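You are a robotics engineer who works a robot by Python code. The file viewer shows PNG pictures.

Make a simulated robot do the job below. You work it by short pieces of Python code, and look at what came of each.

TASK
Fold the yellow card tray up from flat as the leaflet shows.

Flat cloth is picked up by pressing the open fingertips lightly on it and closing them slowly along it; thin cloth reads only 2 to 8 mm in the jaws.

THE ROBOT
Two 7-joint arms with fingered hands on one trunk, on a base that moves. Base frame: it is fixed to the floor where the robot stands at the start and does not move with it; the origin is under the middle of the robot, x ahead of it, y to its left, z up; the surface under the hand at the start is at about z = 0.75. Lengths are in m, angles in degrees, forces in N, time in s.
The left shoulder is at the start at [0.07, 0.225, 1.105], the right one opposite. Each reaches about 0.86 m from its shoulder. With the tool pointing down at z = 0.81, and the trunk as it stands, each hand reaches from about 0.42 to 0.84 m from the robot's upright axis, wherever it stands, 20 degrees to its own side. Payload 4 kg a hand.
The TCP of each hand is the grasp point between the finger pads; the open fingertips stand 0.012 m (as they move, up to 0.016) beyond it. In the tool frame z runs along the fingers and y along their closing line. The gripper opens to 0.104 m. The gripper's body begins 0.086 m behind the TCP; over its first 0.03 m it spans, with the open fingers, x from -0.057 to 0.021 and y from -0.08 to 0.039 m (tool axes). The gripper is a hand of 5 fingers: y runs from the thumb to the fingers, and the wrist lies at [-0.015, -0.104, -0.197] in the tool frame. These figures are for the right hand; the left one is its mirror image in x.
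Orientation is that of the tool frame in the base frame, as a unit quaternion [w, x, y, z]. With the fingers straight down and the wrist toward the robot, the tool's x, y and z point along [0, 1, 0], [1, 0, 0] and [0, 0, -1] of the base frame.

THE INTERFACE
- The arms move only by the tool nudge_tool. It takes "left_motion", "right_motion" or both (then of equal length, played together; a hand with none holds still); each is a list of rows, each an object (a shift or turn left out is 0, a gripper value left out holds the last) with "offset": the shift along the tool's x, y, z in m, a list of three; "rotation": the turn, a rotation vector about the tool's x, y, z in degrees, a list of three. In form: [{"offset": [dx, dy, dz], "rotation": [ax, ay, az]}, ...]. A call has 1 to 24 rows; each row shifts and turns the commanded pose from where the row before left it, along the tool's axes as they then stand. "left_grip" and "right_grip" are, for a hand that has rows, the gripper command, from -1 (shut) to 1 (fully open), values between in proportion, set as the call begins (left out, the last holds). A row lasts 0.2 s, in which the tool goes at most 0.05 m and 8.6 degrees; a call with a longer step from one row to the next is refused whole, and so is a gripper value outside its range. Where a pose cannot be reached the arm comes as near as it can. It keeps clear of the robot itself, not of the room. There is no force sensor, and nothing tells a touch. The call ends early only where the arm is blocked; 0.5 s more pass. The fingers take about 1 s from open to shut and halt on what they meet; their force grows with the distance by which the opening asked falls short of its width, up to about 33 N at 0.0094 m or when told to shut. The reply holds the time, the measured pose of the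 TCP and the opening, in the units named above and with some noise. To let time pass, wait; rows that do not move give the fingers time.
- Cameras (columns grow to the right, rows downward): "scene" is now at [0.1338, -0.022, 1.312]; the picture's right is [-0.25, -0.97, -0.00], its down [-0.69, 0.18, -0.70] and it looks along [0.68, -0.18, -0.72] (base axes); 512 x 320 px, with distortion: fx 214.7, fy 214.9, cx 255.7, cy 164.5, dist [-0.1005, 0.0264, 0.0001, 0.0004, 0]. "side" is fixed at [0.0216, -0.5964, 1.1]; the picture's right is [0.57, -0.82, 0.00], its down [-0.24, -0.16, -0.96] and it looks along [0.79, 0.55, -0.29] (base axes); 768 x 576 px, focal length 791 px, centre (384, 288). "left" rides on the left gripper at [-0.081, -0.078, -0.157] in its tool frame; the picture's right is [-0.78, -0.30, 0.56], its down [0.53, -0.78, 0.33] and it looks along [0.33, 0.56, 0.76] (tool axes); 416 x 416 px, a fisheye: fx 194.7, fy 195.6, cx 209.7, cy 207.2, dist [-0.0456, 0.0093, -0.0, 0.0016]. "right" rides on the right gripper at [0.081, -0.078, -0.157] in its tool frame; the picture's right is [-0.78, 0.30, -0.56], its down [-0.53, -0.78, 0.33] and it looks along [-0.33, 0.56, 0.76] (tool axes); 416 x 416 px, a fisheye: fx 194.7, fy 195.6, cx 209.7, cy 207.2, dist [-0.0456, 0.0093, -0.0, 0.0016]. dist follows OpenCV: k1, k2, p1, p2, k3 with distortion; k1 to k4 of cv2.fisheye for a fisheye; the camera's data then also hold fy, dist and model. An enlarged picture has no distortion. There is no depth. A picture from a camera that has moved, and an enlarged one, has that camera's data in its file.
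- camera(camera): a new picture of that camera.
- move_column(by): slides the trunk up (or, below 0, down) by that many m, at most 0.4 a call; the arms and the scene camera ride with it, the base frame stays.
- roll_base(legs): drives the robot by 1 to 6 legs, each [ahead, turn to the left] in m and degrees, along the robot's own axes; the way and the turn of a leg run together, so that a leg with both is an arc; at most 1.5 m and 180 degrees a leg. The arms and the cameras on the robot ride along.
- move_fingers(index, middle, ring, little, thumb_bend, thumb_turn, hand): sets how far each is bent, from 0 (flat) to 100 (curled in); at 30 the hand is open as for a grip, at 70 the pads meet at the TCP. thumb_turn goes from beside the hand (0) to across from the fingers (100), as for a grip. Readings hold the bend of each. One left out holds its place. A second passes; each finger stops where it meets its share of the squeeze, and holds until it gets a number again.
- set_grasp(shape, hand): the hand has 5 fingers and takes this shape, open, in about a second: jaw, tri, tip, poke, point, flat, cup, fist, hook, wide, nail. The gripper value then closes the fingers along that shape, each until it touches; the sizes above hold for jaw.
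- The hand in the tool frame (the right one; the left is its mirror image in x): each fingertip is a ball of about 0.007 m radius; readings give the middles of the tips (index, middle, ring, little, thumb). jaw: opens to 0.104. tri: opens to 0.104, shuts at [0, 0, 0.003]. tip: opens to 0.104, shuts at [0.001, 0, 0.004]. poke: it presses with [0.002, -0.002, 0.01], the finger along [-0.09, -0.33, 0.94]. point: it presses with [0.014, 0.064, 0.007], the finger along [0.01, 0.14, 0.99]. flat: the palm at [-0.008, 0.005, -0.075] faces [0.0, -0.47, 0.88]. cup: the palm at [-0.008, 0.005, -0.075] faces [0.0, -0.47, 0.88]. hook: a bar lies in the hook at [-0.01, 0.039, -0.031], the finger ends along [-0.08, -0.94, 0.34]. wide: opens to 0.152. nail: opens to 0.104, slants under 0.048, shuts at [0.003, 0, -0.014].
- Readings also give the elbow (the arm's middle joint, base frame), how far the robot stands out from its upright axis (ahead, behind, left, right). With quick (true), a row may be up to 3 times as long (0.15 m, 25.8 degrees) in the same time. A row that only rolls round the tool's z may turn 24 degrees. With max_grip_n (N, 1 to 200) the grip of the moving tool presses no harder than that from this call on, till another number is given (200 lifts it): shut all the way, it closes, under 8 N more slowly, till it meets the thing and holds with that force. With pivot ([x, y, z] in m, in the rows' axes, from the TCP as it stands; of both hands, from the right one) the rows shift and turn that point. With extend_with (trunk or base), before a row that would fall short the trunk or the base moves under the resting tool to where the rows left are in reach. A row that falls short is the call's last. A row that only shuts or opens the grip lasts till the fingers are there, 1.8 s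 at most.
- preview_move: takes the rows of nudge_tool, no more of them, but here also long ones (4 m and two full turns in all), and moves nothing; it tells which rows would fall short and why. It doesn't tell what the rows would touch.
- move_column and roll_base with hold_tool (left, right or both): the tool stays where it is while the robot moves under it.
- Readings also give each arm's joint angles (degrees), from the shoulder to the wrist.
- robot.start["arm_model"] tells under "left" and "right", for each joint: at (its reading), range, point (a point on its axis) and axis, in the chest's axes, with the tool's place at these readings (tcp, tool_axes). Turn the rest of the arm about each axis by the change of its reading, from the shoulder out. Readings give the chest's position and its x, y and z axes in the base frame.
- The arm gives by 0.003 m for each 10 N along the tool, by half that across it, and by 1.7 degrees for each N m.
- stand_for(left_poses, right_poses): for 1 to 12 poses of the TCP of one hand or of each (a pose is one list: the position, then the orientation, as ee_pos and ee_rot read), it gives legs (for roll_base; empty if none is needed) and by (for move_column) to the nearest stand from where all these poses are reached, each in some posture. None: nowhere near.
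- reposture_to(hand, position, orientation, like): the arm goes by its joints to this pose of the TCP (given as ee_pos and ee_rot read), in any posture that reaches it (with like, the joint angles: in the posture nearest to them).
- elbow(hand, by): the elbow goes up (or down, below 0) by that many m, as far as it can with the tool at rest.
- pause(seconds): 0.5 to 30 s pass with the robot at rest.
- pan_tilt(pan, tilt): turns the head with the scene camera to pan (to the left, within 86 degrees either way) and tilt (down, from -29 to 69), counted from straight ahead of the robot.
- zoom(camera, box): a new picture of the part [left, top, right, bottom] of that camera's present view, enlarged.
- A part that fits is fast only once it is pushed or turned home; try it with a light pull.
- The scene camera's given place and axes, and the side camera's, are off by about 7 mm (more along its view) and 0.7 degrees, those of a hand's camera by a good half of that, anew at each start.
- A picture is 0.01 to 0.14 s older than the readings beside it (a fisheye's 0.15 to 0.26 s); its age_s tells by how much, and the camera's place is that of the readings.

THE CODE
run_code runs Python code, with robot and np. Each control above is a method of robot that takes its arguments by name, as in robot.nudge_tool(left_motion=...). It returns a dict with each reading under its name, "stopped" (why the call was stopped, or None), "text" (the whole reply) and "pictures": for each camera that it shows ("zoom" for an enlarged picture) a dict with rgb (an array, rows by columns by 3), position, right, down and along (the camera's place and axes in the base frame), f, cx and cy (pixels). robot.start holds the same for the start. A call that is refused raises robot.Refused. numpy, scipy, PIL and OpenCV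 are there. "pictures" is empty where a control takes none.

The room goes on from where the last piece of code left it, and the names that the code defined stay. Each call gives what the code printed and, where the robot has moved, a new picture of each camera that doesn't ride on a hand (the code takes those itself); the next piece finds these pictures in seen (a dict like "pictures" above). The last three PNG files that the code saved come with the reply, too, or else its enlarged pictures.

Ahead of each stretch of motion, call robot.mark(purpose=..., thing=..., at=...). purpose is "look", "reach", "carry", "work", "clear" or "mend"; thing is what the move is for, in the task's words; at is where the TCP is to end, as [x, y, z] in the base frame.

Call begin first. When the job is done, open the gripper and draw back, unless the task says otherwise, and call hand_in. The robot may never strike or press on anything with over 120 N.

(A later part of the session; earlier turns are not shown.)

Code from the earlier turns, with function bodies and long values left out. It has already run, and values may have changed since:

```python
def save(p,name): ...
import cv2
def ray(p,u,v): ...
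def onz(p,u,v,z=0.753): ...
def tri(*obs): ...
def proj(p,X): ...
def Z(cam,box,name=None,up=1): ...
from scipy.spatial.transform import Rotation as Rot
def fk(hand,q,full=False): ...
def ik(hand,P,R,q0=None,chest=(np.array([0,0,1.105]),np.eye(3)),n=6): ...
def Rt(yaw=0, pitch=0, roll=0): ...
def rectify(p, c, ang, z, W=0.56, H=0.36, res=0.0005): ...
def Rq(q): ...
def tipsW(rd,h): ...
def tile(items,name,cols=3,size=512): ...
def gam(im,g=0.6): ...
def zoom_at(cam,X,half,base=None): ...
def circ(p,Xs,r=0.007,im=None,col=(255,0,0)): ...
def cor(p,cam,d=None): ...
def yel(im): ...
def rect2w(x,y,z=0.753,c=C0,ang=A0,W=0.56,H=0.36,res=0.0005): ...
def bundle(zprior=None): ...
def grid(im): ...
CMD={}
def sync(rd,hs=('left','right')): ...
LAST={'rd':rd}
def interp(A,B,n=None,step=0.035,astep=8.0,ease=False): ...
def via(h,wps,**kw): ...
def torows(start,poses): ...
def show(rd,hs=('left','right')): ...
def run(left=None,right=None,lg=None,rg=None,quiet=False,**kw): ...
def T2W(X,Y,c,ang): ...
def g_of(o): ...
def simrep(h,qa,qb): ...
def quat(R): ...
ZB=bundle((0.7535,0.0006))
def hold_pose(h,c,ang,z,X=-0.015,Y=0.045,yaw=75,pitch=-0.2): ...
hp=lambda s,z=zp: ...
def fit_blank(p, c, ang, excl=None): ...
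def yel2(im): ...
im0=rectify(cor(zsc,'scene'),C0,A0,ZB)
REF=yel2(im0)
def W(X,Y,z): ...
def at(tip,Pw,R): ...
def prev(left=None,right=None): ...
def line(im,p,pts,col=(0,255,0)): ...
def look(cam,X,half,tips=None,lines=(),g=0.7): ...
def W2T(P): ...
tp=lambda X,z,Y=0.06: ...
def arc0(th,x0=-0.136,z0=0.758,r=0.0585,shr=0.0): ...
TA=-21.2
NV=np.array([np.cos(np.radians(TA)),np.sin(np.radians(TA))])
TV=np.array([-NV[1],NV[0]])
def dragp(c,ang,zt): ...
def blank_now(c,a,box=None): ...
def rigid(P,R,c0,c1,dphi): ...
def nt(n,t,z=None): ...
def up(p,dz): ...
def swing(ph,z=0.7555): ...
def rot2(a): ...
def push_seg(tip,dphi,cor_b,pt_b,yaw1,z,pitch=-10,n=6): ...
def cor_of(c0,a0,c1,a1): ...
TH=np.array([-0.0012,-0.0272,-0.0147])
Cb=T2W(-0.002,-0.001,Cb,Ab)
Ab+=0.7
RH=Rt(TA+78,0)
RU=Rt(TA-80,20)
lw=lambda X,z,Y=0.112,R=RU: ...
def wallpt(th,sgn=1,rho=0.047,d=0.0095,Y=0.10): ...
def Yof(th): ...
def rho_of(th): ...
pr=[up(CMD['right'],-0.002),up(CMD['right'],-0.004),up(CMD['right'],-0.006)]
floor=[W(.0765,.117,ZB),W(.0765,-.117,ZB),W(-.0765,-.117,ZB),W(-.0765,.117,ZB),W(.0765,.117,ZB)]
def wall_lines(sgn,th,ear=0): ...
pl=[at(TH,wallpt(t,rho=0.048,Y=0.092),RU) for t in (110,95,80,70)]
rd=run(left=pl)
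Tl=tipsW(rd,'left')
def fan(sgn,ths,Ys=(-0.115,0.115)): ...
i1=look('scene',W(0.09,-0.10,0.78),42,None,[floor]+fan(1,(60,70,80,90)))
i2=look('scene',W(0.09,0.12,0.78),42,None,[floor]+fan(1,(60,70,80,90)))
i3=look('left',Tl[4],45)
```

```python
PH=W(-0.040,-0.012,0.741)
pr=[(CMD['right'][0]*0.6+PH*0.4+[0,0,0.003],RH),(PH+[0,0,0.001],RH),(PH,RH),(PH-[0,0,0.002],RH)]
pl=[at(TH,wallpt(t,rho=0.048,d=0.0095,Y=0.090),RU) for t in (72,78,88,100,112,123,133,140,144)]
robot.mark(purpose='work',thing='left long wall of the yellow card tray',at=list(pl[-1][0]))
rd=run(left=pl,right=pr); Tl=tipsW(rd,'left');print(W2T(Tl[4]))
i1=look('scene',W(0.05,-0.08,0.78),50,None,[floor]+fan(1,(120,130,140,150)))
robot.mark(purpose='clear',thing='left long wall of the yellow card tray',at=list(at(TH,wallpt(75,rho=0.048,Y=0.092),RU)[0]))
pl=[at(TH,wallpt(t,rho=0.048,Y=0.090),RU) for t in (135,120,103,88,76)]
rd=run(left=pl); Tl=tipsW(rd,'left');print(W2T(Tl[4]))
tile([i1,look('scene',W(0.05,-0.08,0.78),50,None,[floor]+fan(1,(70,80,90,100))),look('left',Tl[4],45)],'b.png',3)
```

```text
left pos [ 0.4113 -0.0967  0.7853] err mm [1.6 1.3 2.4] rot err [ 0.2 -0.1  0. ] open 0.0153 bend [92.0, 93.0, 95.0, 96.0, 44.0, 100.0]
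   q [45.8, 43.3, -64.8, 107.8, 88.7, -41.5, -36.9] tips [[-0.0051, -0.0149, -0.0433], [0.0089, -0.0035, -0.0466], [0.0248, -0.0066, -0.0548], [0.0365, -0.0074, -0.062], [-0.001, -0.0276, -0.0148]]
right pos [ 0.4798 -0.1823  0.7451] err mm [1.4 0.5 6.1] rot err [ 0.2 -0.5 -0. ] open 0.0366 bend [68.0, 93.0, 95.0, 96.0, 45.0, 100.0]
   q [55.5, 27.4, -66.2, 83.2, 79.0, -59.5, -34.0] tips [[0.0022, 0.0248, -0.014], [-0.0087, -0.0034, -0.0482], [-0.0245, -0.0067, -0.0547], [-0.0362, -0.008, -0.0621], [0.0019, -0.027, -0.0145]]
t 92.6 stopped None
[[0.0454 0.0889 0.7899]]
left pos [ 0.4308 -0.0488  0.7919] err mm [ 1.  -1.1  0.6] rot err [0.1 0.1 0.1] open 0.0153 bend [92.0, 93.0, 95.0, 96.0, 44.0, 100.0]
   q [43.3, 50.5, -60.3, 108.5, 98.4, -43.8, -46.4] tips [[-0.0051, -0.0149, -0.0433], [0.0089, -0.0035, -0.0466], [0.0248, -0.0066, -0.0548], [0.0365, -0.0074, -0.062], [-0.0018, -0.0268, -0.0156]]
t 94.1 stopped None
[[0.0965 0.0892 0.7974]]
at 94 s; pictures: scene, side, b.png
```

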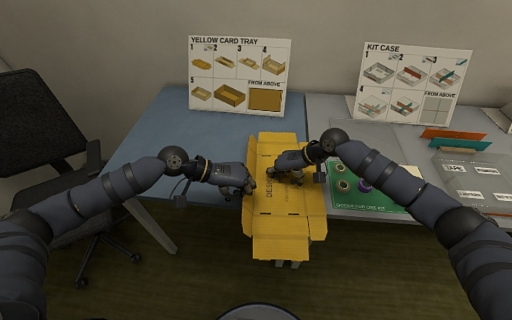

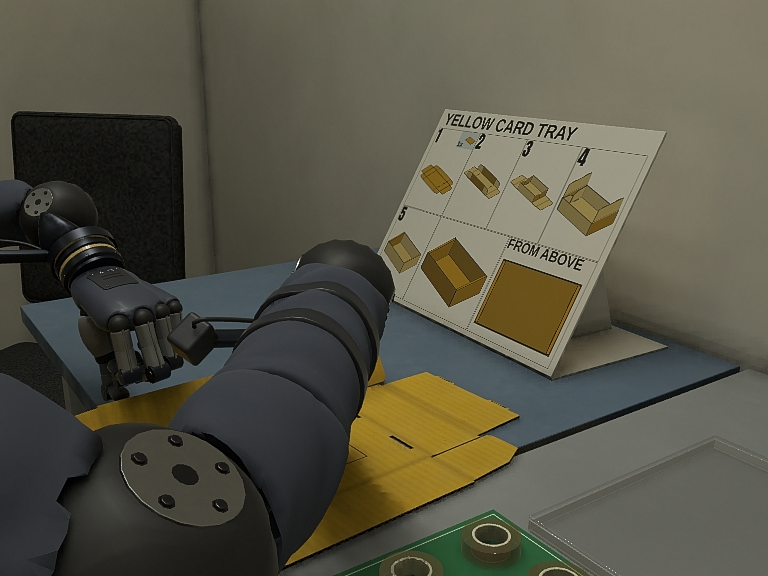

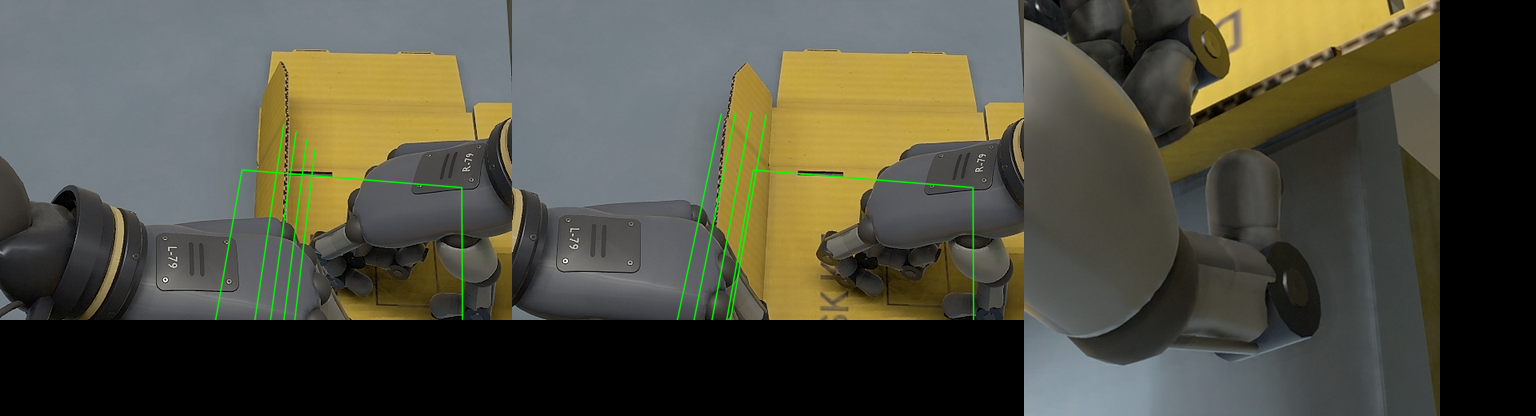

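```python
ST=dict(wl=60,wr=0,e_ln=0,e_lf=0,e_rn=0,e_rf=0,on=0,r1n=0,r2n=0,of=0,r1f=0,r2f=0)
def Rax(ax,a): return Rot.from_rotvec(np.array(ax,float)*np.radians(a)).as_matrix()
def model(st=None,c=None,ang=None):
    st={**ST,**(st or {})}; c=Cb if c is None else c; ang=Ab if ang is None else ang
    polys={}
    polys['floor']=np.array([[.0765,.1175,0],[.0765,-.1175,0],[-.0765,-.1175,0],[-.0765,.1175,0]])
    for sx in (1,-1):
        for sy in (1,-1): polys[f'slot{sx}{sy}']=np.array([[sx*.025,sy*.110,0],[sx*.056,sy*.110,0],[sx*.056,sy*.1145,0],[sx*.025,sy*.1145,0]])
    for sx,k in ((1,'l'),(-1,'r')):
        H=np.array([sx*.0765,0,0]); R=Rax([0,-sx,0],st['w'+k])
        polys['w'+k]=H+np.array([[0,.115,0],[sx*.0585,.115,0],[sx*.0585,-.115,0],[0,-.115,0]])@R.T
        for sy,j in ((1,'n'),(-1,'f')):
            e=np.array([[.003,0,0],[.056,0,0],[.054,.047,0],[.041,.072,0],[.007,.072,0],[.003,.067,0]])*[sx,sy,1]
            polys['e_'+k+j]=H+(np.array([0,sy*.115,0])+e@Rax([sy,0,0],st['e_'+k+j]).T)@R.T
    for sy,j in ((1,'n'),(-1,'f')):
        H=np.array([0,sy*.1175,0]);a=0
        for nm,L,w0,w1 in (('o',.0605,.0775,.0775),('r1',.008,.0735,.0735),('r2',.0545,.0735,.071)):
            a+=st[nm+j];R=Rax([sy,0,0],a)
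            polys[nm+j]=H+np.array([[w0,0,0],[w1,sy*L,0],[-w1,sy*L,0],[-w0,0,0]])@R.T; H=H+R@np.array([0,sy*L,0])
    Rz=Rax([0,0,1],ang)
    return {k:v@Rz.T+np.r_[c,0.753] for k,v in polys.items()}
def wire(st=None,keys=None):
    m=model(st); return [np.vstack([v,v[:1]]) for k,v in m.items() if keys is None or k in keys or k.startswith('slot')]
def top(c=None,a=None,z=0.753,name='a.png',W_=0.5,H_=0.3):
    c=Cb if c is None else c; a=Ab if a is None else a
    p0=robot.camera(camera='scene')['pictures']['scene']
    u,v=proj(p0,np.r_[c,ZB])[0]; hw=100; v=min(v,320-hw*.625)
    s=cor(Z('scene',[u-hw,v-hw*.625,u+hw,v+hw*.625]),'scene'); LAST['sc']=s
    return rectify(s,c,a,z)
FM=np.zeros(REF.shape,'uint8'); FM[212:500,322:795]=1
def fit_floor(c,a):
    for it in range(2):
        im=top(c,a); g=im.astype(np.float32)
        def feat(g):
            y=g[...,0]; return np.clip(y/np.maximum(cv2.medianBlur(y.astype('uint8'),31).astype(np.float32),20),0,1.05).astype(np.float32)
        ok=((g[...,0]-g[...,2])>0.45*g[...,0]).astype('uint8'); ok=cv2.morphologyEx(ok,cv2.MORPH_CLOSE,np.ones((15,15))); ok=cv2.erode(ok,np.ones((9,9)))
        ok&=cv2.dilate(FM,np.ones((21,21)))
        A=feat(im0.astype(np.float32));B=feat(g); M=np.eye(2,3,dtype=np.float32)
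        for sg in ((9,4,1.5) if it==0 else (3,1.5)):
            cc,M=cv2.findTransformECC(cv2.GaussianBlur(A,(0,0),sg),cv2.GaussianBlur(np.where(ok>0,B,1).astype(np.float32),(0,0),sg),M,cv2.MOTION_EUCLIDEAN,(3,100,1e-6),ok,1)
        x,y=M@np.array([558,356,1]); c=rect2w(x,y,ZB,c,a)[:2]; a=float(a-np.degrees(np.arctan2(M[1,0],M[0,0])))
    return c,a,cc
try:
    c_,a_,cc=fit_floor(T2W(-0.021,0,Cb,Ab),Ab+7); print(c_,a_,cc,c_@NV,c_@TV); Cb,Ab=c_,a_
except Exception as e: print(e)
tile([grid(top())],'a.png',1)
tile([cv2.resize(look('scene',W(0.03,-0.08,0.78),50,None,wire(keys=['floor'])+fan(1,(50,60,70,80))),None,fx=1.5,fy=1.5),cv2.resize(look('scene',W(0.03,0.12,0.78),50,None,wire(keys=['floor'])+fan(1,(50,60,70,80))),None,fx=1.5,fy=1.5)],'b.png',2)
```

```text
[ 0.4849 -0.1637] 72.44660186767578 0.6746787660125177 0.5112870220045228 0.022755245586922067
at 94 s; pictures: a.png, b.png
```

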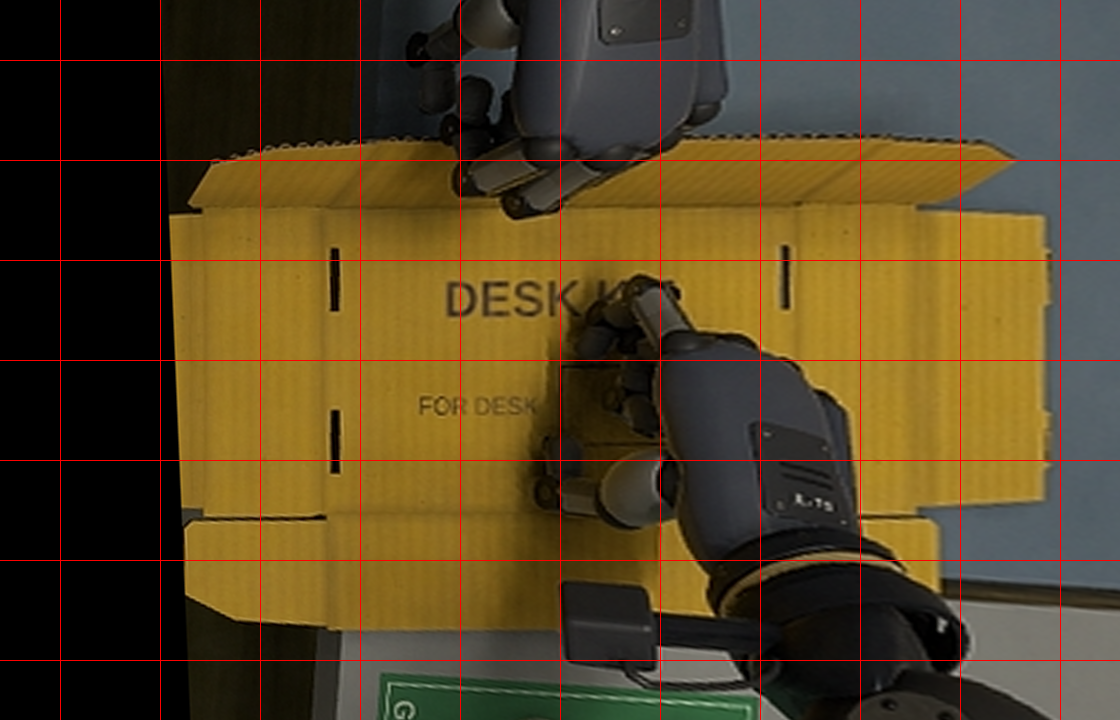

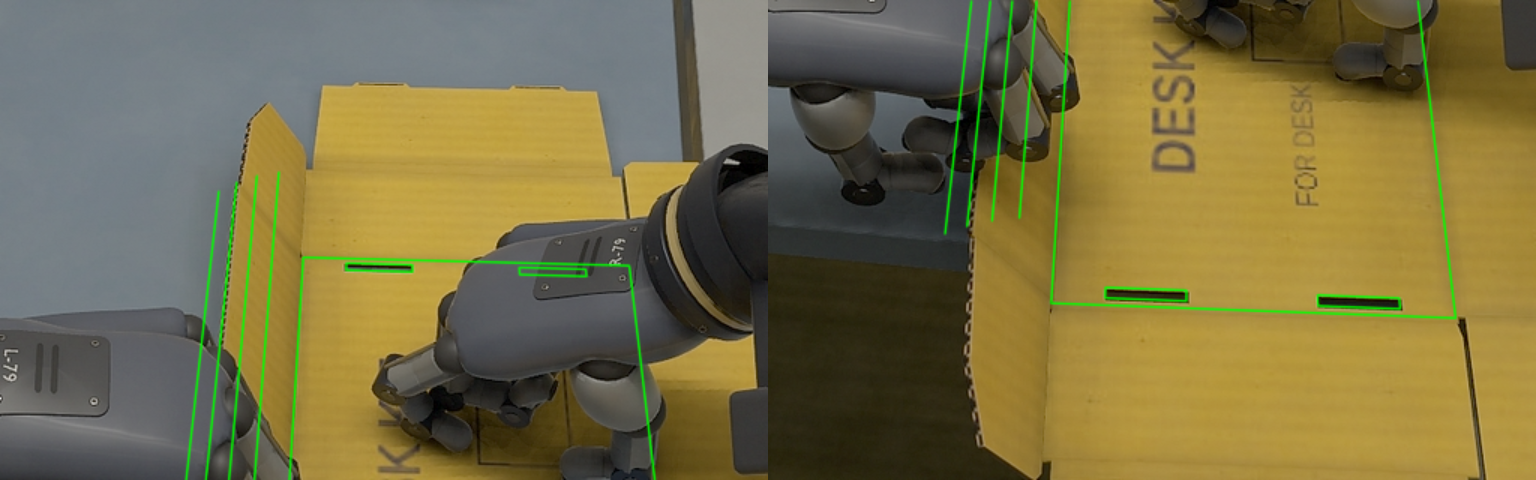

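```python
RH=Rt(Ab-10,0)
PH=W(-0.047,-0.008,0.7425)
robot.mark(purpose='mend',thing='floor of the yellow card tray',at=list(PH))
p0=CMD['right'][0]
pr=[(np.r_[p0[:2],0.7475],CMD['right'][1]),(np.r_[(p0[:2]+PH[:2])/2,0.749],RH),(np.r_[PH[:2],0.747],RH),(np.r_[PH[:2],0.739],RH),(np.r_[PH[:2],0.7325],RH)]
RU=Rt(Ab-90-80,22)
pl=via('left',[at(TH,wallpt(56,rho=0.048,Y=0.083),RU)],n=5)
rd=run(left=pl,right=pr)
c_,a_,cc=fit_floor(Cb,Ab); print(c_,a_,cc); Cb,Ab=c_,a_
pl=[at(TH,wallpt(t,rho=0.048,Y=0.083),RU) for t in (66,78,90,101,112,122,132,141,149,155)]
robot.mark(purpose='work',thing='left long wall of the yellow card tray',at=list(pl[-1][0]))
rd=run(left=pl); Tl=tipsW(rd,'left')
c_,a_,cc=fit_floor(Cb,Ab); print(c_,a_,cc)
print(W2T(Tl[4]))
tile([cv2.resize(look('scene',W(0.03,-0.08,0.78),50,None,wire(keys=['floor'])+fan(1,(130,140,150,160))),None,fx=1.5,fy=1.5),cv2.resize(look('scene',W(0.03,0.12,0.78),50,None,wire(keys=['floor'])+fan(1,(130,140,150,160))),None,fx=1.5,fy=1.5)],'b.png',2)
```

```text
left pos [ 0.4361 -0.0632  0.7817] err mm [-0.4  0.  -0.8] rot err [-0.   0.2  0. ] open 0.0153 bend [92.0, 93.0, 95.0, 96.0, 44.0, 100.0]
   q [42.9, 49.2, -62.3, 107.1, 96.5, -38.3, -44.4] tips [[-0.0051, -0.0149, -0.0433], [0.0089, -0.0035, -0.0466], [0.0248, -0.0066, -0.0548], [0.0365, -0.0074, -0.062], [-0.0018, -0.0268, -0.0156]]
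right pos [ 0.4819 -0.2076  0.7463] err mm [ 3.5  3.3 13.8] rot err [ 0.3 -0.7 -0.2] open 0.0416 bend [65.0, 93.0, 95.0, 96.0, 44.0, 100.0]
   q [56.1, 27.8, -64.4, 78.5, 85.1, -62.9, -45.8] tips [[0.0013, 0.0282, -0.0151], [-0.0087, -0.0034, -0.0482], [-0.0245, -0.0067, -0.0547], [-0.0362, -0.008, -0.0621], [0.0016, -0.027, -0.0166]]
t 95.6 stopped None
[ 0.4859 -0.1633] 72.57345581054688 0.7344312234794589
left pos [ 0.4156 -0.1288  0.7836] err mm [0.6 4.9 6.6] rot err [ 0.  -0.2  0.1] open 0.0154 bend [92.0, 93.0, 95.0, 96.0, 45.0, 100.0]
   q [46.5, 38.8, -66.3, 105.0, 83.0, -37.7, -30.9] tips [[-0.0051, -0.0149, -0.0433], [0.0089, -0.0035, -0.0466], [0.0248, -0.0066, -0.0548], [0.0365, -0.0074, -0.062], [-0.0013, -0.0269, -0.0165]]
t 98.1 stopped None
[ 0.483  -0.1661] 74.17382049560547 0.44088176919837285
[[0.0422 0.0841 0.7889]]
at 98 s; pictures: scene, side, b.png
```

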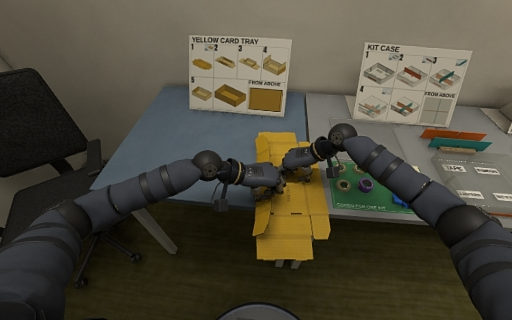

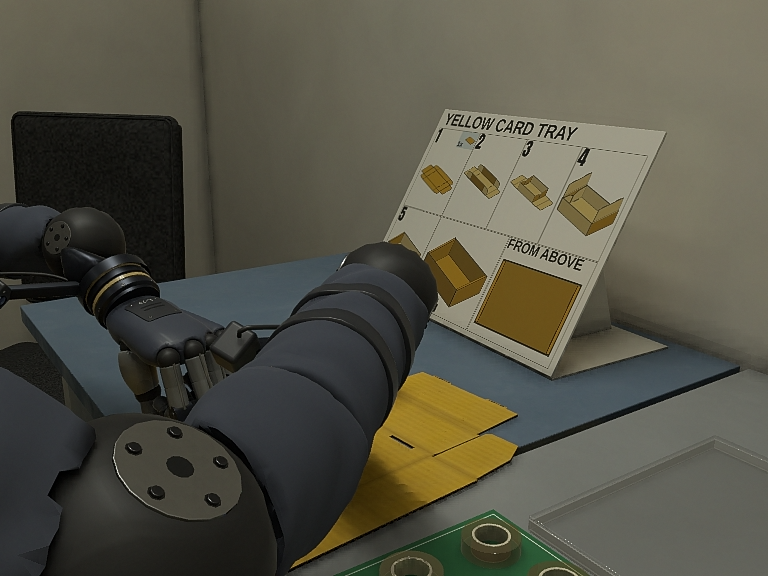

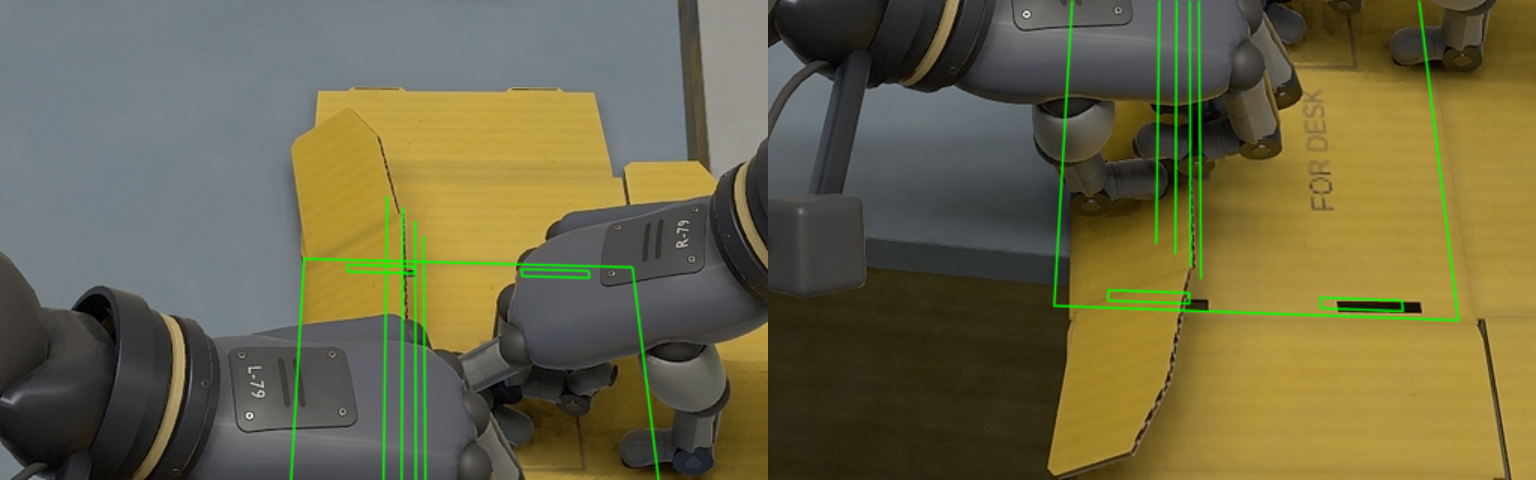

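```python
Cb,Ab=c_,a_
pl=[at(TH,wallpt(t,rho=0.048,Y=0.083),RU) for t in (143,128,112,97,83,72)]
robot.mark(purpose='clear',thing='left long wall of the yellow card tray',at=list(pl[-1][0]))
rd=run(left=pl,right=[up(CMD['right'],0.003),up(CMD['right'],0.007)]); Tl=tipsW(rd,'left')
c_,a_,cc=fit_floor(Cb,Ab); print(c_,a_,cc,c_@NV,c_@TV); Cb,Ab=c_,a_
print(W2T(Tl[4]))
def two(lines,Ys=(-0.08,0.12),X=0.03,name='b.png',half=50):
    tile([cv2.resize(look('scene',W(X,y,0.78),half,None,lines),None,fx=1.5,fy=1.5) for y in Ys],name,2)
two(wire(keys=['floor'])+fan(1,(70,80,90,100)))
```

```text
left pos [ 0.4281 -0.0781  0.7881] err mm [ 0.5 -0.6 -2.7] rot err [-0.1  0.  -0.1] open 0.0153 bend [92.0, 93.0, 95.0, 96.0, 44.0, 100.0]
   q [43.5, 47.4, -62.4, 108.5, 92.1, -38.4, -39.4] tips [[-0.0051, -0.0149, -0.0433], [0.0089, -0.0035, -0.0466], [0.0248, -0.0066, -0.0548], [0.0365, -0.0074, -0.062], [-0.001, -0.027, -0.015]]
right pos [ 0.4803 -0.209   0.7466] err mm [1.9 1.9 7.1] rot err [ 0.5 -0.4 -0.1] open 0.0373 bend [66.0, 93.0, 95.0, 96.0, 45.0, 100.0]
   q [56.1, 28.2, -64.2, 78.9, 85.3, -63.3, -45.6] tips [[0.0013, 0.0262, -0.0143], [-0.0087, -0.0034, -0.0482], [-0.0245, -0.0067, -0.0547], [-0.0362, -0.008, -0.0621], [0.0012, -0.0282, -0.0147]]
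t 99.8 stopped None
[ 0.4834 -0.1667] 74.07520294189453 0.7341279664182334 0.5109801727372288 0.019346652309287064
[[0.1003 0.0829 0.7919]]
at 100 s; pictures: scene, side, b.png
```

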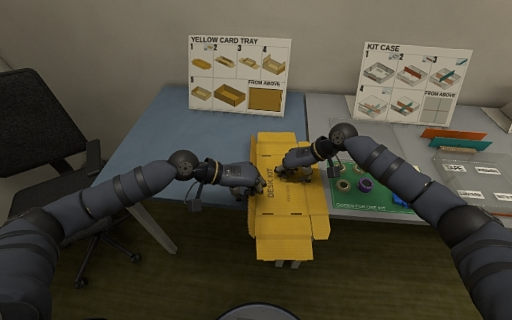

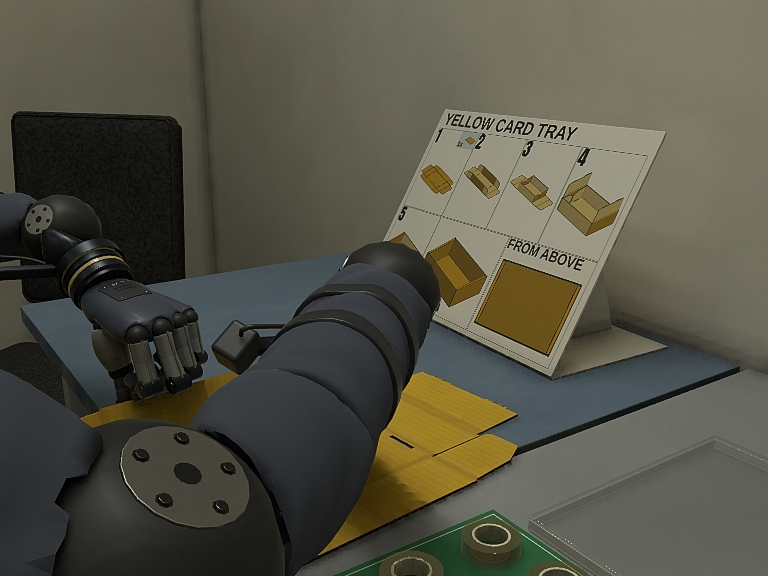

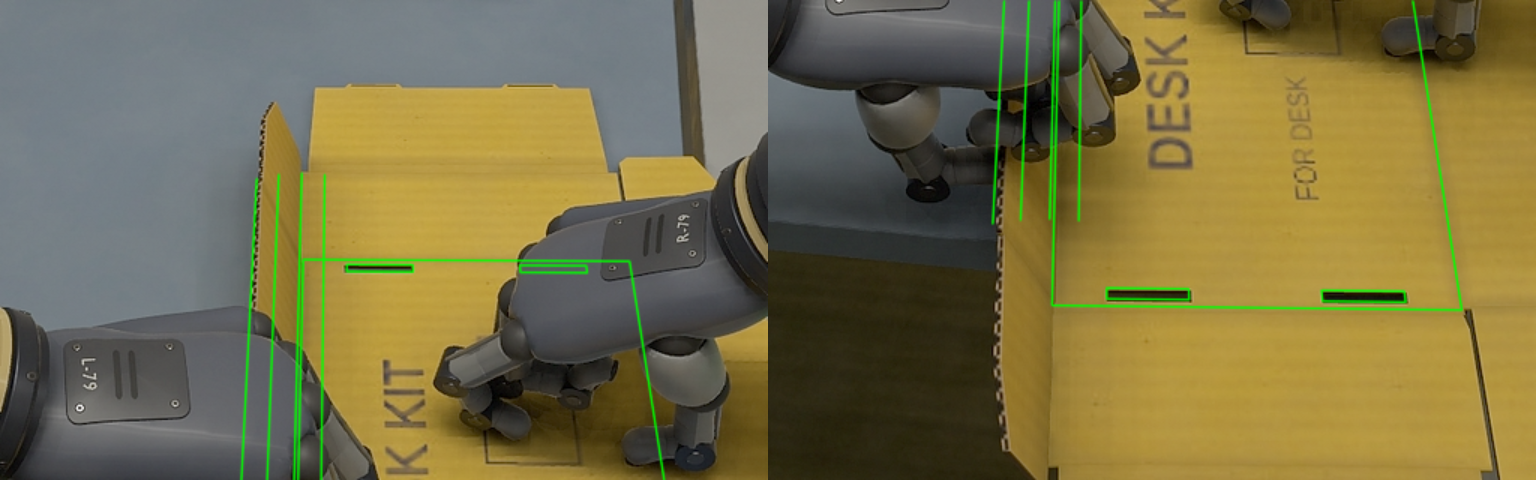

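```python
tile([cv2.resize(look('left',Tl[4],35,g=0.55),None,fx=1.8,fy=1.8),cv2.resize(look('scene',Tl[4],42),None,fx=1.5,fy=1.5)],'b.png',2)
```

```text
at 100 s; pictures: b.png
```

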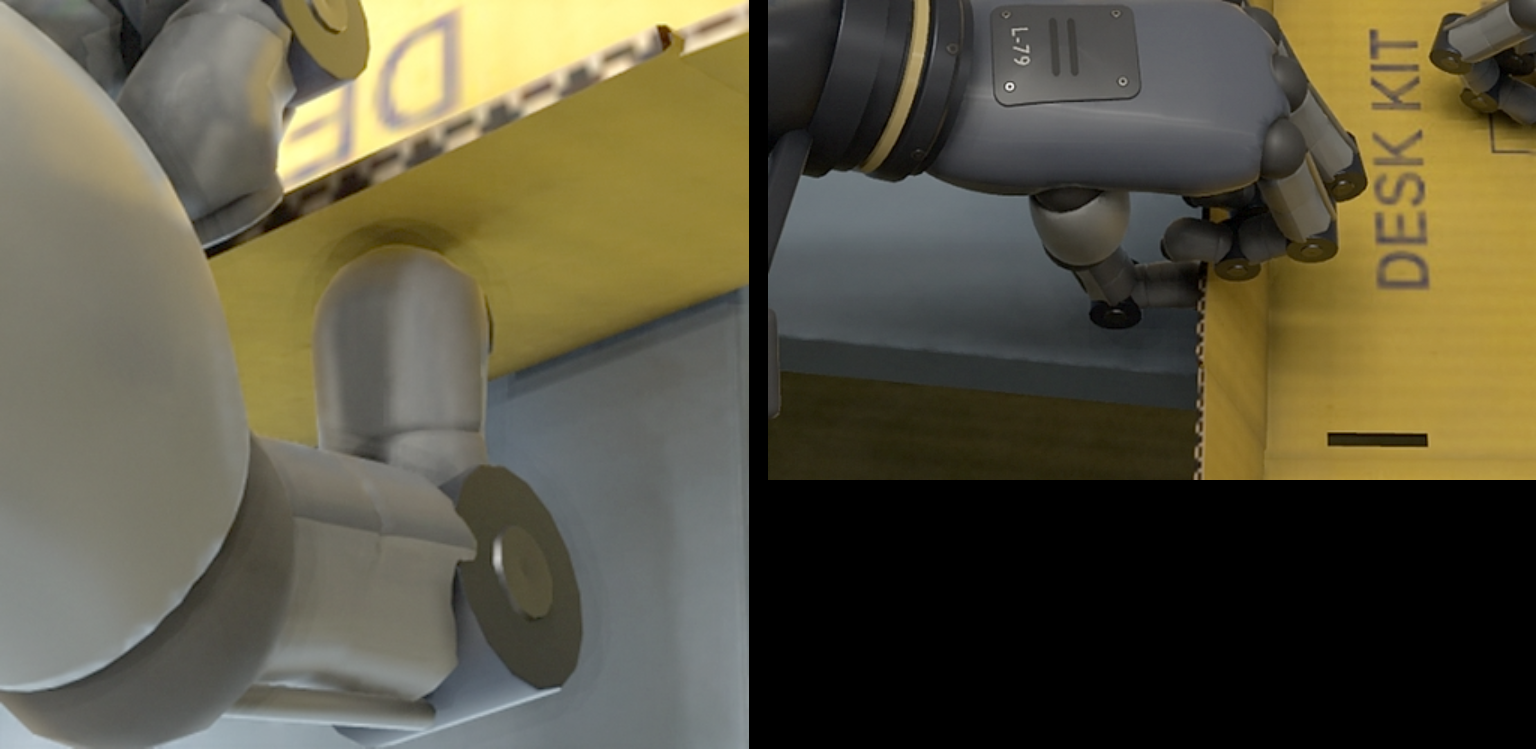

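```python
IX=np.array([-0.0019,0.0258,-0.0137])
Pr,Rr=CMD['right']
RR=Rt(TA+72,20)
pr=[(Pr+[0,0,0.012],Rr)]; pr+=interp(pr[-1],(nt(0.40,-0.085,0.80),RR),step=0.03)
RLh=Rt(Ab-90-85,5)
pl=via('left',[at(IX,W(0.062,0.122,0.797),RLh)],n=len(pr),ease=True)
robot.mark(purpose='reach',thing='left long wall of the yellow card tray',at=list(pl[-1][0]))
if prev(left=pl,right=pr):
    rd=run(left=pl,right=pr,lg=g_of(0.044)); Tl=tipsW(rd,'left'); print(W2T(Tl[[0,4]]))
    c_,a_,cc=fit_floor(Cb,Ab); print(c_,a_,cc,c_@NV,c_@TV); Cb,Ab=c_,a_
    two(wire(keys=['floor'])+fan(1,(60,70,80,90)))
```

```text
every row is in reach
left pos [ 0.3882 -0.0482  0.782 ] err mm [-1.4  1.7  0.9] rot err [-0.2  0.   0. ] open 0.0437 bend [63.0, 93.0, 95.0, 96.0, 40.0, 100.0]
   q [51.7, 47.3, -70.0, 117.2, 76.4, -52.5, -19.5] tips [[-0.0009, 0.0294, -0.0134], [0.0089, -0.0035, -0.0466], [0.0248, -0.0066, -0.0548], [0.0365, -0.0074, -0.062], [-0.0017, -0.0297, -0.0148]]
right pos [ 0.3438 -0.2225  0.802 ] err mm [1.6 1.4 2. ] rot err [-0.1  0.1 -0.1] open 0.0399 bend [65.0, 93.0, 95.0, 96.0, 43.0, 100.0]
   q [34.8, 60.0, -52.9, 118.0, 92.5, -38.9, -37.1] tips [[0.002, 0.0267, -0.0142], [-0.0087, -0.0034, -0.0482], [-0.0245, -0.0067, -0.0547], [-0.0362, -0.008, -0.0621], [0.0012, -0.0273, -0.015]]
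t 102.2 stopped None
[[0.0598 0.1225 0.798 ]
 [0.1185 0.1285 0.7941]]
[ 0.4836 -0.166 ] 74.35022735595703 0.7831745342227415 0.5109212331777931 0.02016259010813597
at 102 s; pictures: scene, side, b.png
```

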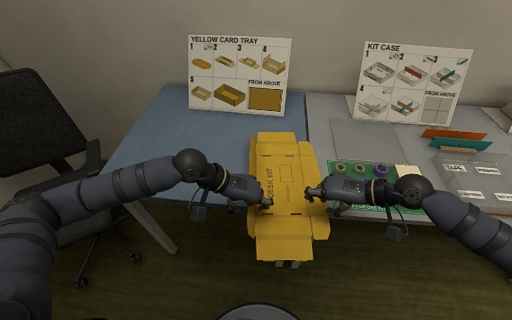

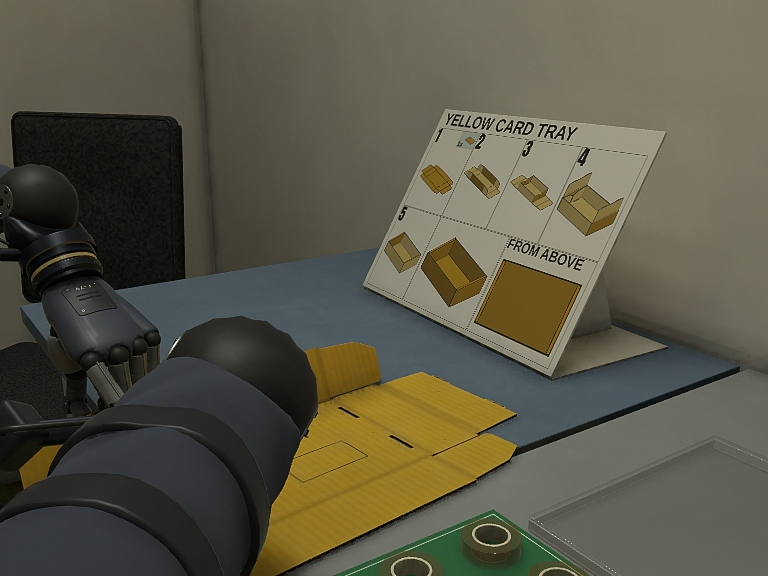

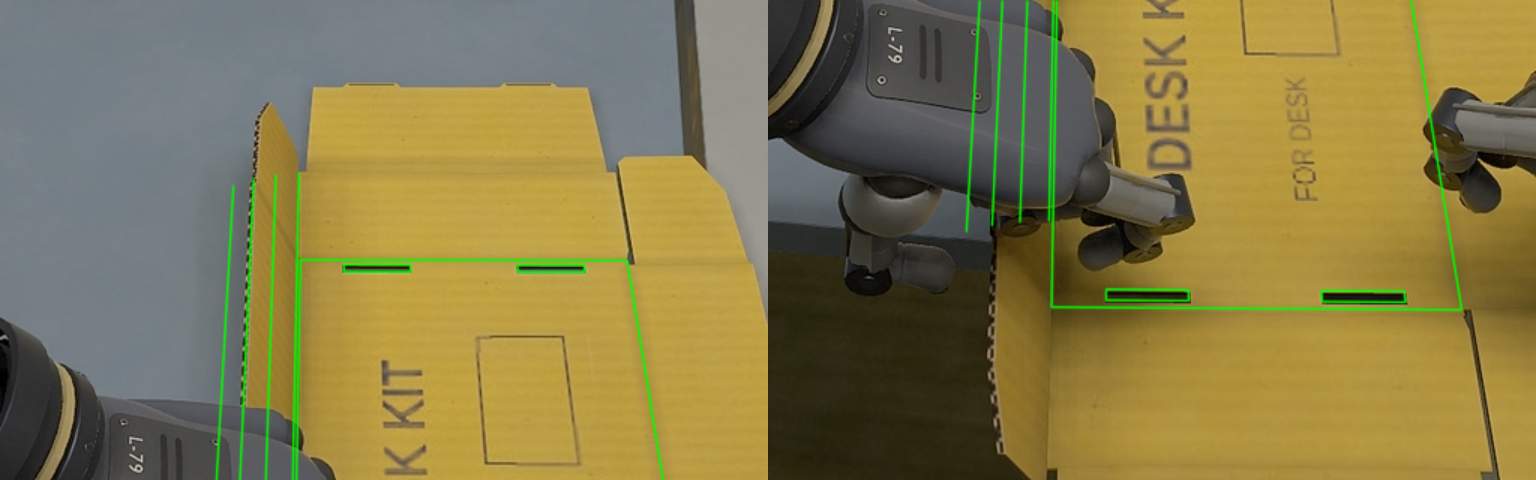

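```python
ST['wl']=71
IX=np.array(rd['left_fingertips'][0]); c0,a0=Cb.copy(),Ab
keep=CMD['left']; st=at(IX,W(0.082,0.122,0.799),RLh); CMD['left']=st
p2,Ce=push_seg(IX,-20,(0.0,-0.15),(0.084,0.120),Ab-90-85-14,0.799,pitch=5,n=7); CMD['left']=keep
pl=via('left',[st],n=2)+p2
robot.mark(purpose='carry',thing='yellow card tray',at=list(pl[-1][0]))
if prev(left=pl):
    rd=run(left=pl)
    for da in (-20,-16,-24):
        try:
            c_,a_,cc=fit_floor(Ce,a0+da); print(c_,a_,cc,c_@NV,c_@TV)
            if cc>0.6: break
        except Exception as e: print('fail')
    Cb,Ab=c_,a_
    tile([grid(top())],'a.png',1)
```

```text
every row is in reach
left pos [0.4702 0.0448 0.7843] err mm [0.  0.4 1.2] rot err [-0.2  0.4  0. ] open 0.0436 bend [62.0, 93.0, 95.0, 96.0, 40.0, 100.0]
   q [53.3, 55.7, -64.8, 100.8, 106.0, -64.2, -62.0] tips [[-0.0009, 0.0294, -0.0134], [0.0089, -0.0035, -0.0466], [0.0248, -0.0066, -0.0548], [0.0365, -0.0074, -0.062], [-0.0017, -0.0297, -0.0148]]
t 104.4 stopped None
[ 0.5006 -0.1205] 53.72319793701172 0.9516908020414258 0.5102665740632348 0.06867535833637169
at 104 s; pictures: scene, side, a.png
```

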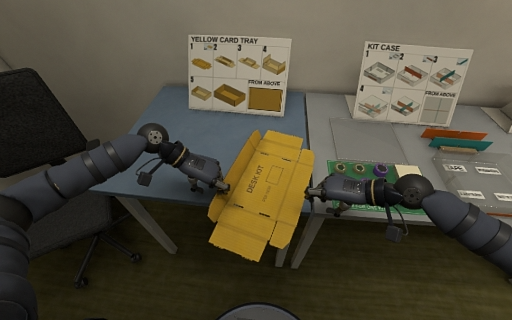

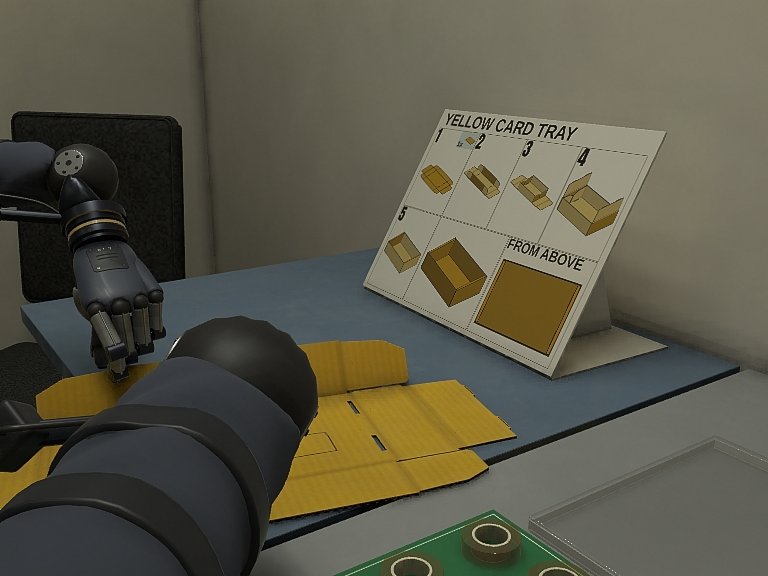

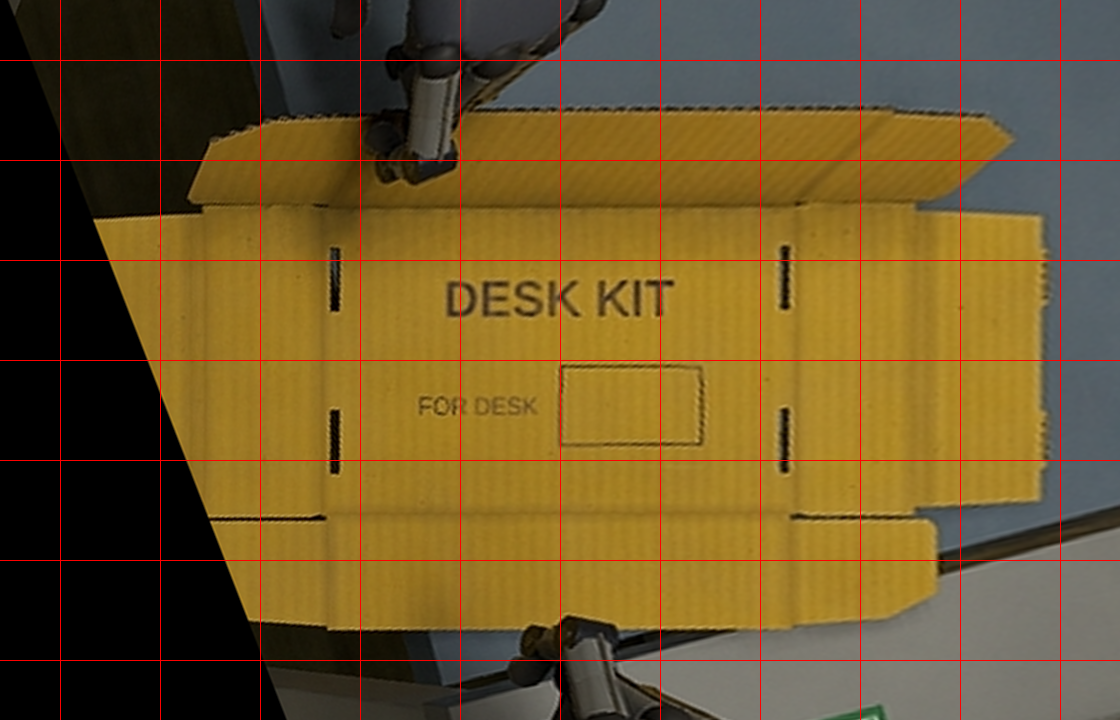

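```python
rd=robot.move_fingers(index=92,hand='right'); show(rd,['right'])
THr=np.array(rd['right_fingertips'][4])
RLH=Rt(Ab-90-78,0); PLH=W(0.022,-0.014,0.7325)
P_,R_=CMD['left']
pl=[(P_+np.r_[rot2(Ab)@[-0.008,0],0.012],R_),(P_+np.r_[rot2(Ab)@[-0.012,-0.005],0.028],R_)]
pl+=interp(pl[-1],(np.r_[PLH[:2],0.810],RLH),step=0.035)
RUr=Rt(Ab-8,22)
rw=lambda X,z,Y=0.094,R=RUr: at(THr,W(X,Y,z),R)
pr=via('right',[rw(-0.156,0.765)],n=len(pl),ease=True)
robot.mark(purpose='reach',thing='right long wall of the yellow card tray',at=list(rw(-0.125,0.738)[0]))
if prev(left=pl,right=pr):
    rd=run(left=pl,right=pr,quiet=True)
    pl=interp(CMD['left'],(np.r_[PLH[:2],0.755],RLH),n=4)+[(np.r_[PLH[:2],z],RLH) for z in (0.747,0.741,0.737)]
    pr=[rw(-0.155,0.755),rw(-0.154,0.745),rw(-0.151,0.739),rw(-0.145,0.7378),rw(-0.137,0.7378),rw(-0.130,0.7378),rw(-0.1255,0.738)]
    rd=run(left=pl,right=pr,lg=g_of(0.010))
    Tr=tipsW(rd,'right');print(W2T(Tr[[0,4]]));print(W2T(tipsW(rd,'left')[[0,4]]))
    tile([look('right',Tr[4],60,Tr[[4]]),look('scene',W(-0.03,0.03,0.76),70,Tr[[4]],wire(keys=['floor']))],'b.png',3)
```

```text
right pos [ 0.3438 -0.2225  0.8019] err mm [1.6 1.4 1.9] rot err [-0.1  0.1 -0.1] open 0.0134 bend [88.0, 93.0, 95.0, 96.0, 45.0, 100.0]
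   q [34.7, 59.9, -53.0, 118.0, 92.5, -38.9, -37.1] tips [[0.0062, -0.0076, -0.0369], [-0.0087, -0.0034, -0.0482], [-0.0245, -0.0067, -0.0547], [-0.0362, -0.008, -0.0621], [0.0012, -0.0273, -0.015]]
t 105.7 stopped None
every row is in reach
left pos [ 0.522  -0.111   0.7454] err mm [-2.9  0.   8.4] rot err [-0.6 -0.2  0.2] open 0.0096 bend [74.0, 93.0, 95.0, 96.0, 50.0, 100.0]
   q [60.9, 24.9, -69.7, 70.7, 94.4, -65.7, -59.3] tips [[-0.0037, 0.0111, -0.0138], [0.0089, -0.0035, -0.0466], [0.0248, -0.0066, -0.0548], [0.0371, -0.008, -0.0617], [-0.0036, -0.0114, -0.015]]
right pos [ 0.3734 -0.1437  0.7351] err mm [0.4 1.  0.8] rot err [ 0.1 -0.2  0.2] open 0.0148 bend [92.0, 93.0, 95.0, 96.0, 45.0, 100.0]
   q [28.8, 45.1, -58.6, 112.9, 64.9, -31.5, -20.6] tips [[0.0048, -0.0143, -0.0424], [-0.0087, -0.0034, -0.0482], [-0.0245, -0.0067, -0.0547], [-0.0362, -0.008, -0.0621], [0.0012, -0.0273, -0.015]]
t 110.3 stopped None
[[-0.1223  0.0976  0.769 ]
 [-0.1244  0.0942  0.7387]]
[[ 0.0088 -0.0102  0.7593]
 [ 0.0308 -0.0056  0.7603]]
at 110 s; pictures: scene, side, b.png
```

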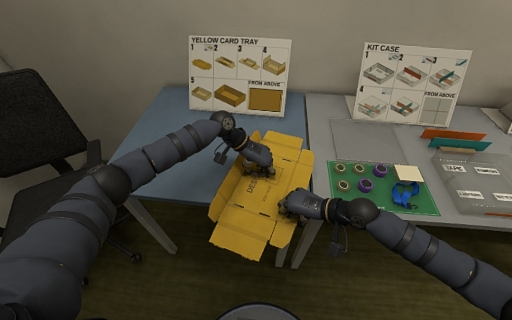

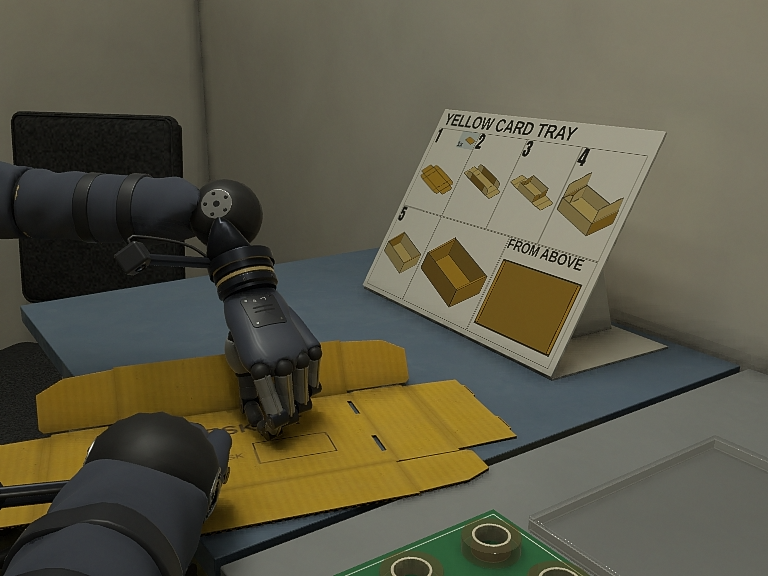

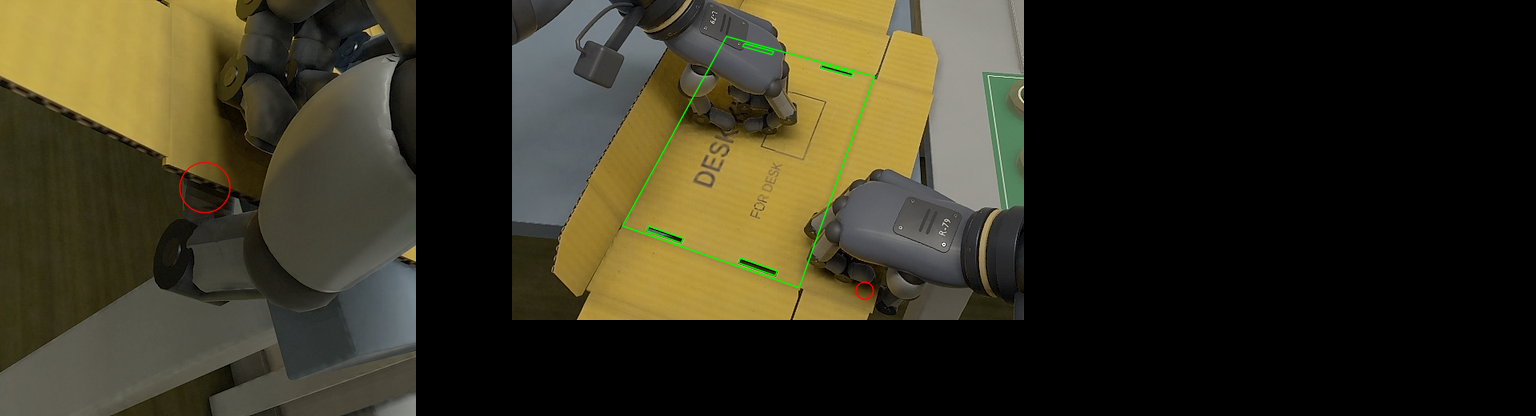

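```python
def Yof(th): return 0.093-0.012*np.clip((th-20)/30,0,1)
rwp=lambda t: at(THr,wallpt(t,-1,rho=0.047+0.001*np.clip((t-50)/30,0,1),Y=Yof(t)),RUr)
pr=[rwp(t) for t in (-2,3,11,20,30,40,50,60,70,80,90,99,106)]
pl=[(np.r_[PLH[:2],z],RLH) for z in (0.734,0.7315)]
robot.mark(purpose='work',thing='right long wall of the yellow card tray',at=list(rwp(150)[0]))
if prev(left=pl,right=pr):
    rd=run(left=pl,right=pr)
    c_,a_,cc=fit_floor(Cb,Ab); print(c_,a_,cc,c_@NV,c_@TV)
    if cc>0.55: Cb,Ab=c_,a_
    two(wire(keys=['floor'])+fan(-1,(80,90,100,110)),X=-0.02,Ys=(-0.06,0.08))
```

```text
every row is in reach
left pos [ 0.5234 -0.1142  0.7414] err mm [-1.5 -3.2  9.9] rot err [-0.6 -0.1  0. ] open 0.0111 bend [77.0, 95.0, 97.0, 98.0, 100.0, 100.0]
   q [60.7, 24.4, -69.6, 69.9, 94.5, -65.5, -60.0] tips [[-0.005, 0.0074, -0.0188], [0.0079, -0.0044, -0.0503], [0.0257, -0.0071, -0.0585], [0.0355, -0.0079, -0.0646], [-0.0016, -0.0085, -0.0183]]
right pos [ 0.4145 -0.1111  0.8015] err mm [-0.4 -1.5  4.9] rot err [ 0.2 -0.4  0.2] open 0.016 bend [92.0, 93.0, 95.0, 96.0, 43.0, 100.0]
   q [37.2, 36.9, -56.5, 113.8, 59.8, -42.5, -9.4] tips [[0.0048, -0.0143, -0.0424], [-0.0087, -0.0034, -0.0482], [-0.0245, -0.0067, -0.0547], [-0.0362, -0.008, -0.0621], [0.0021, -0.0275, -0.0148]]
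t 113.4 stopped None
[ 0.5028 -0.1196] 53.28901672363281 0.636801003072838 0.5120648288814167 0.07030709967135951
at 114 s; pictures: scene, side, b.png
```

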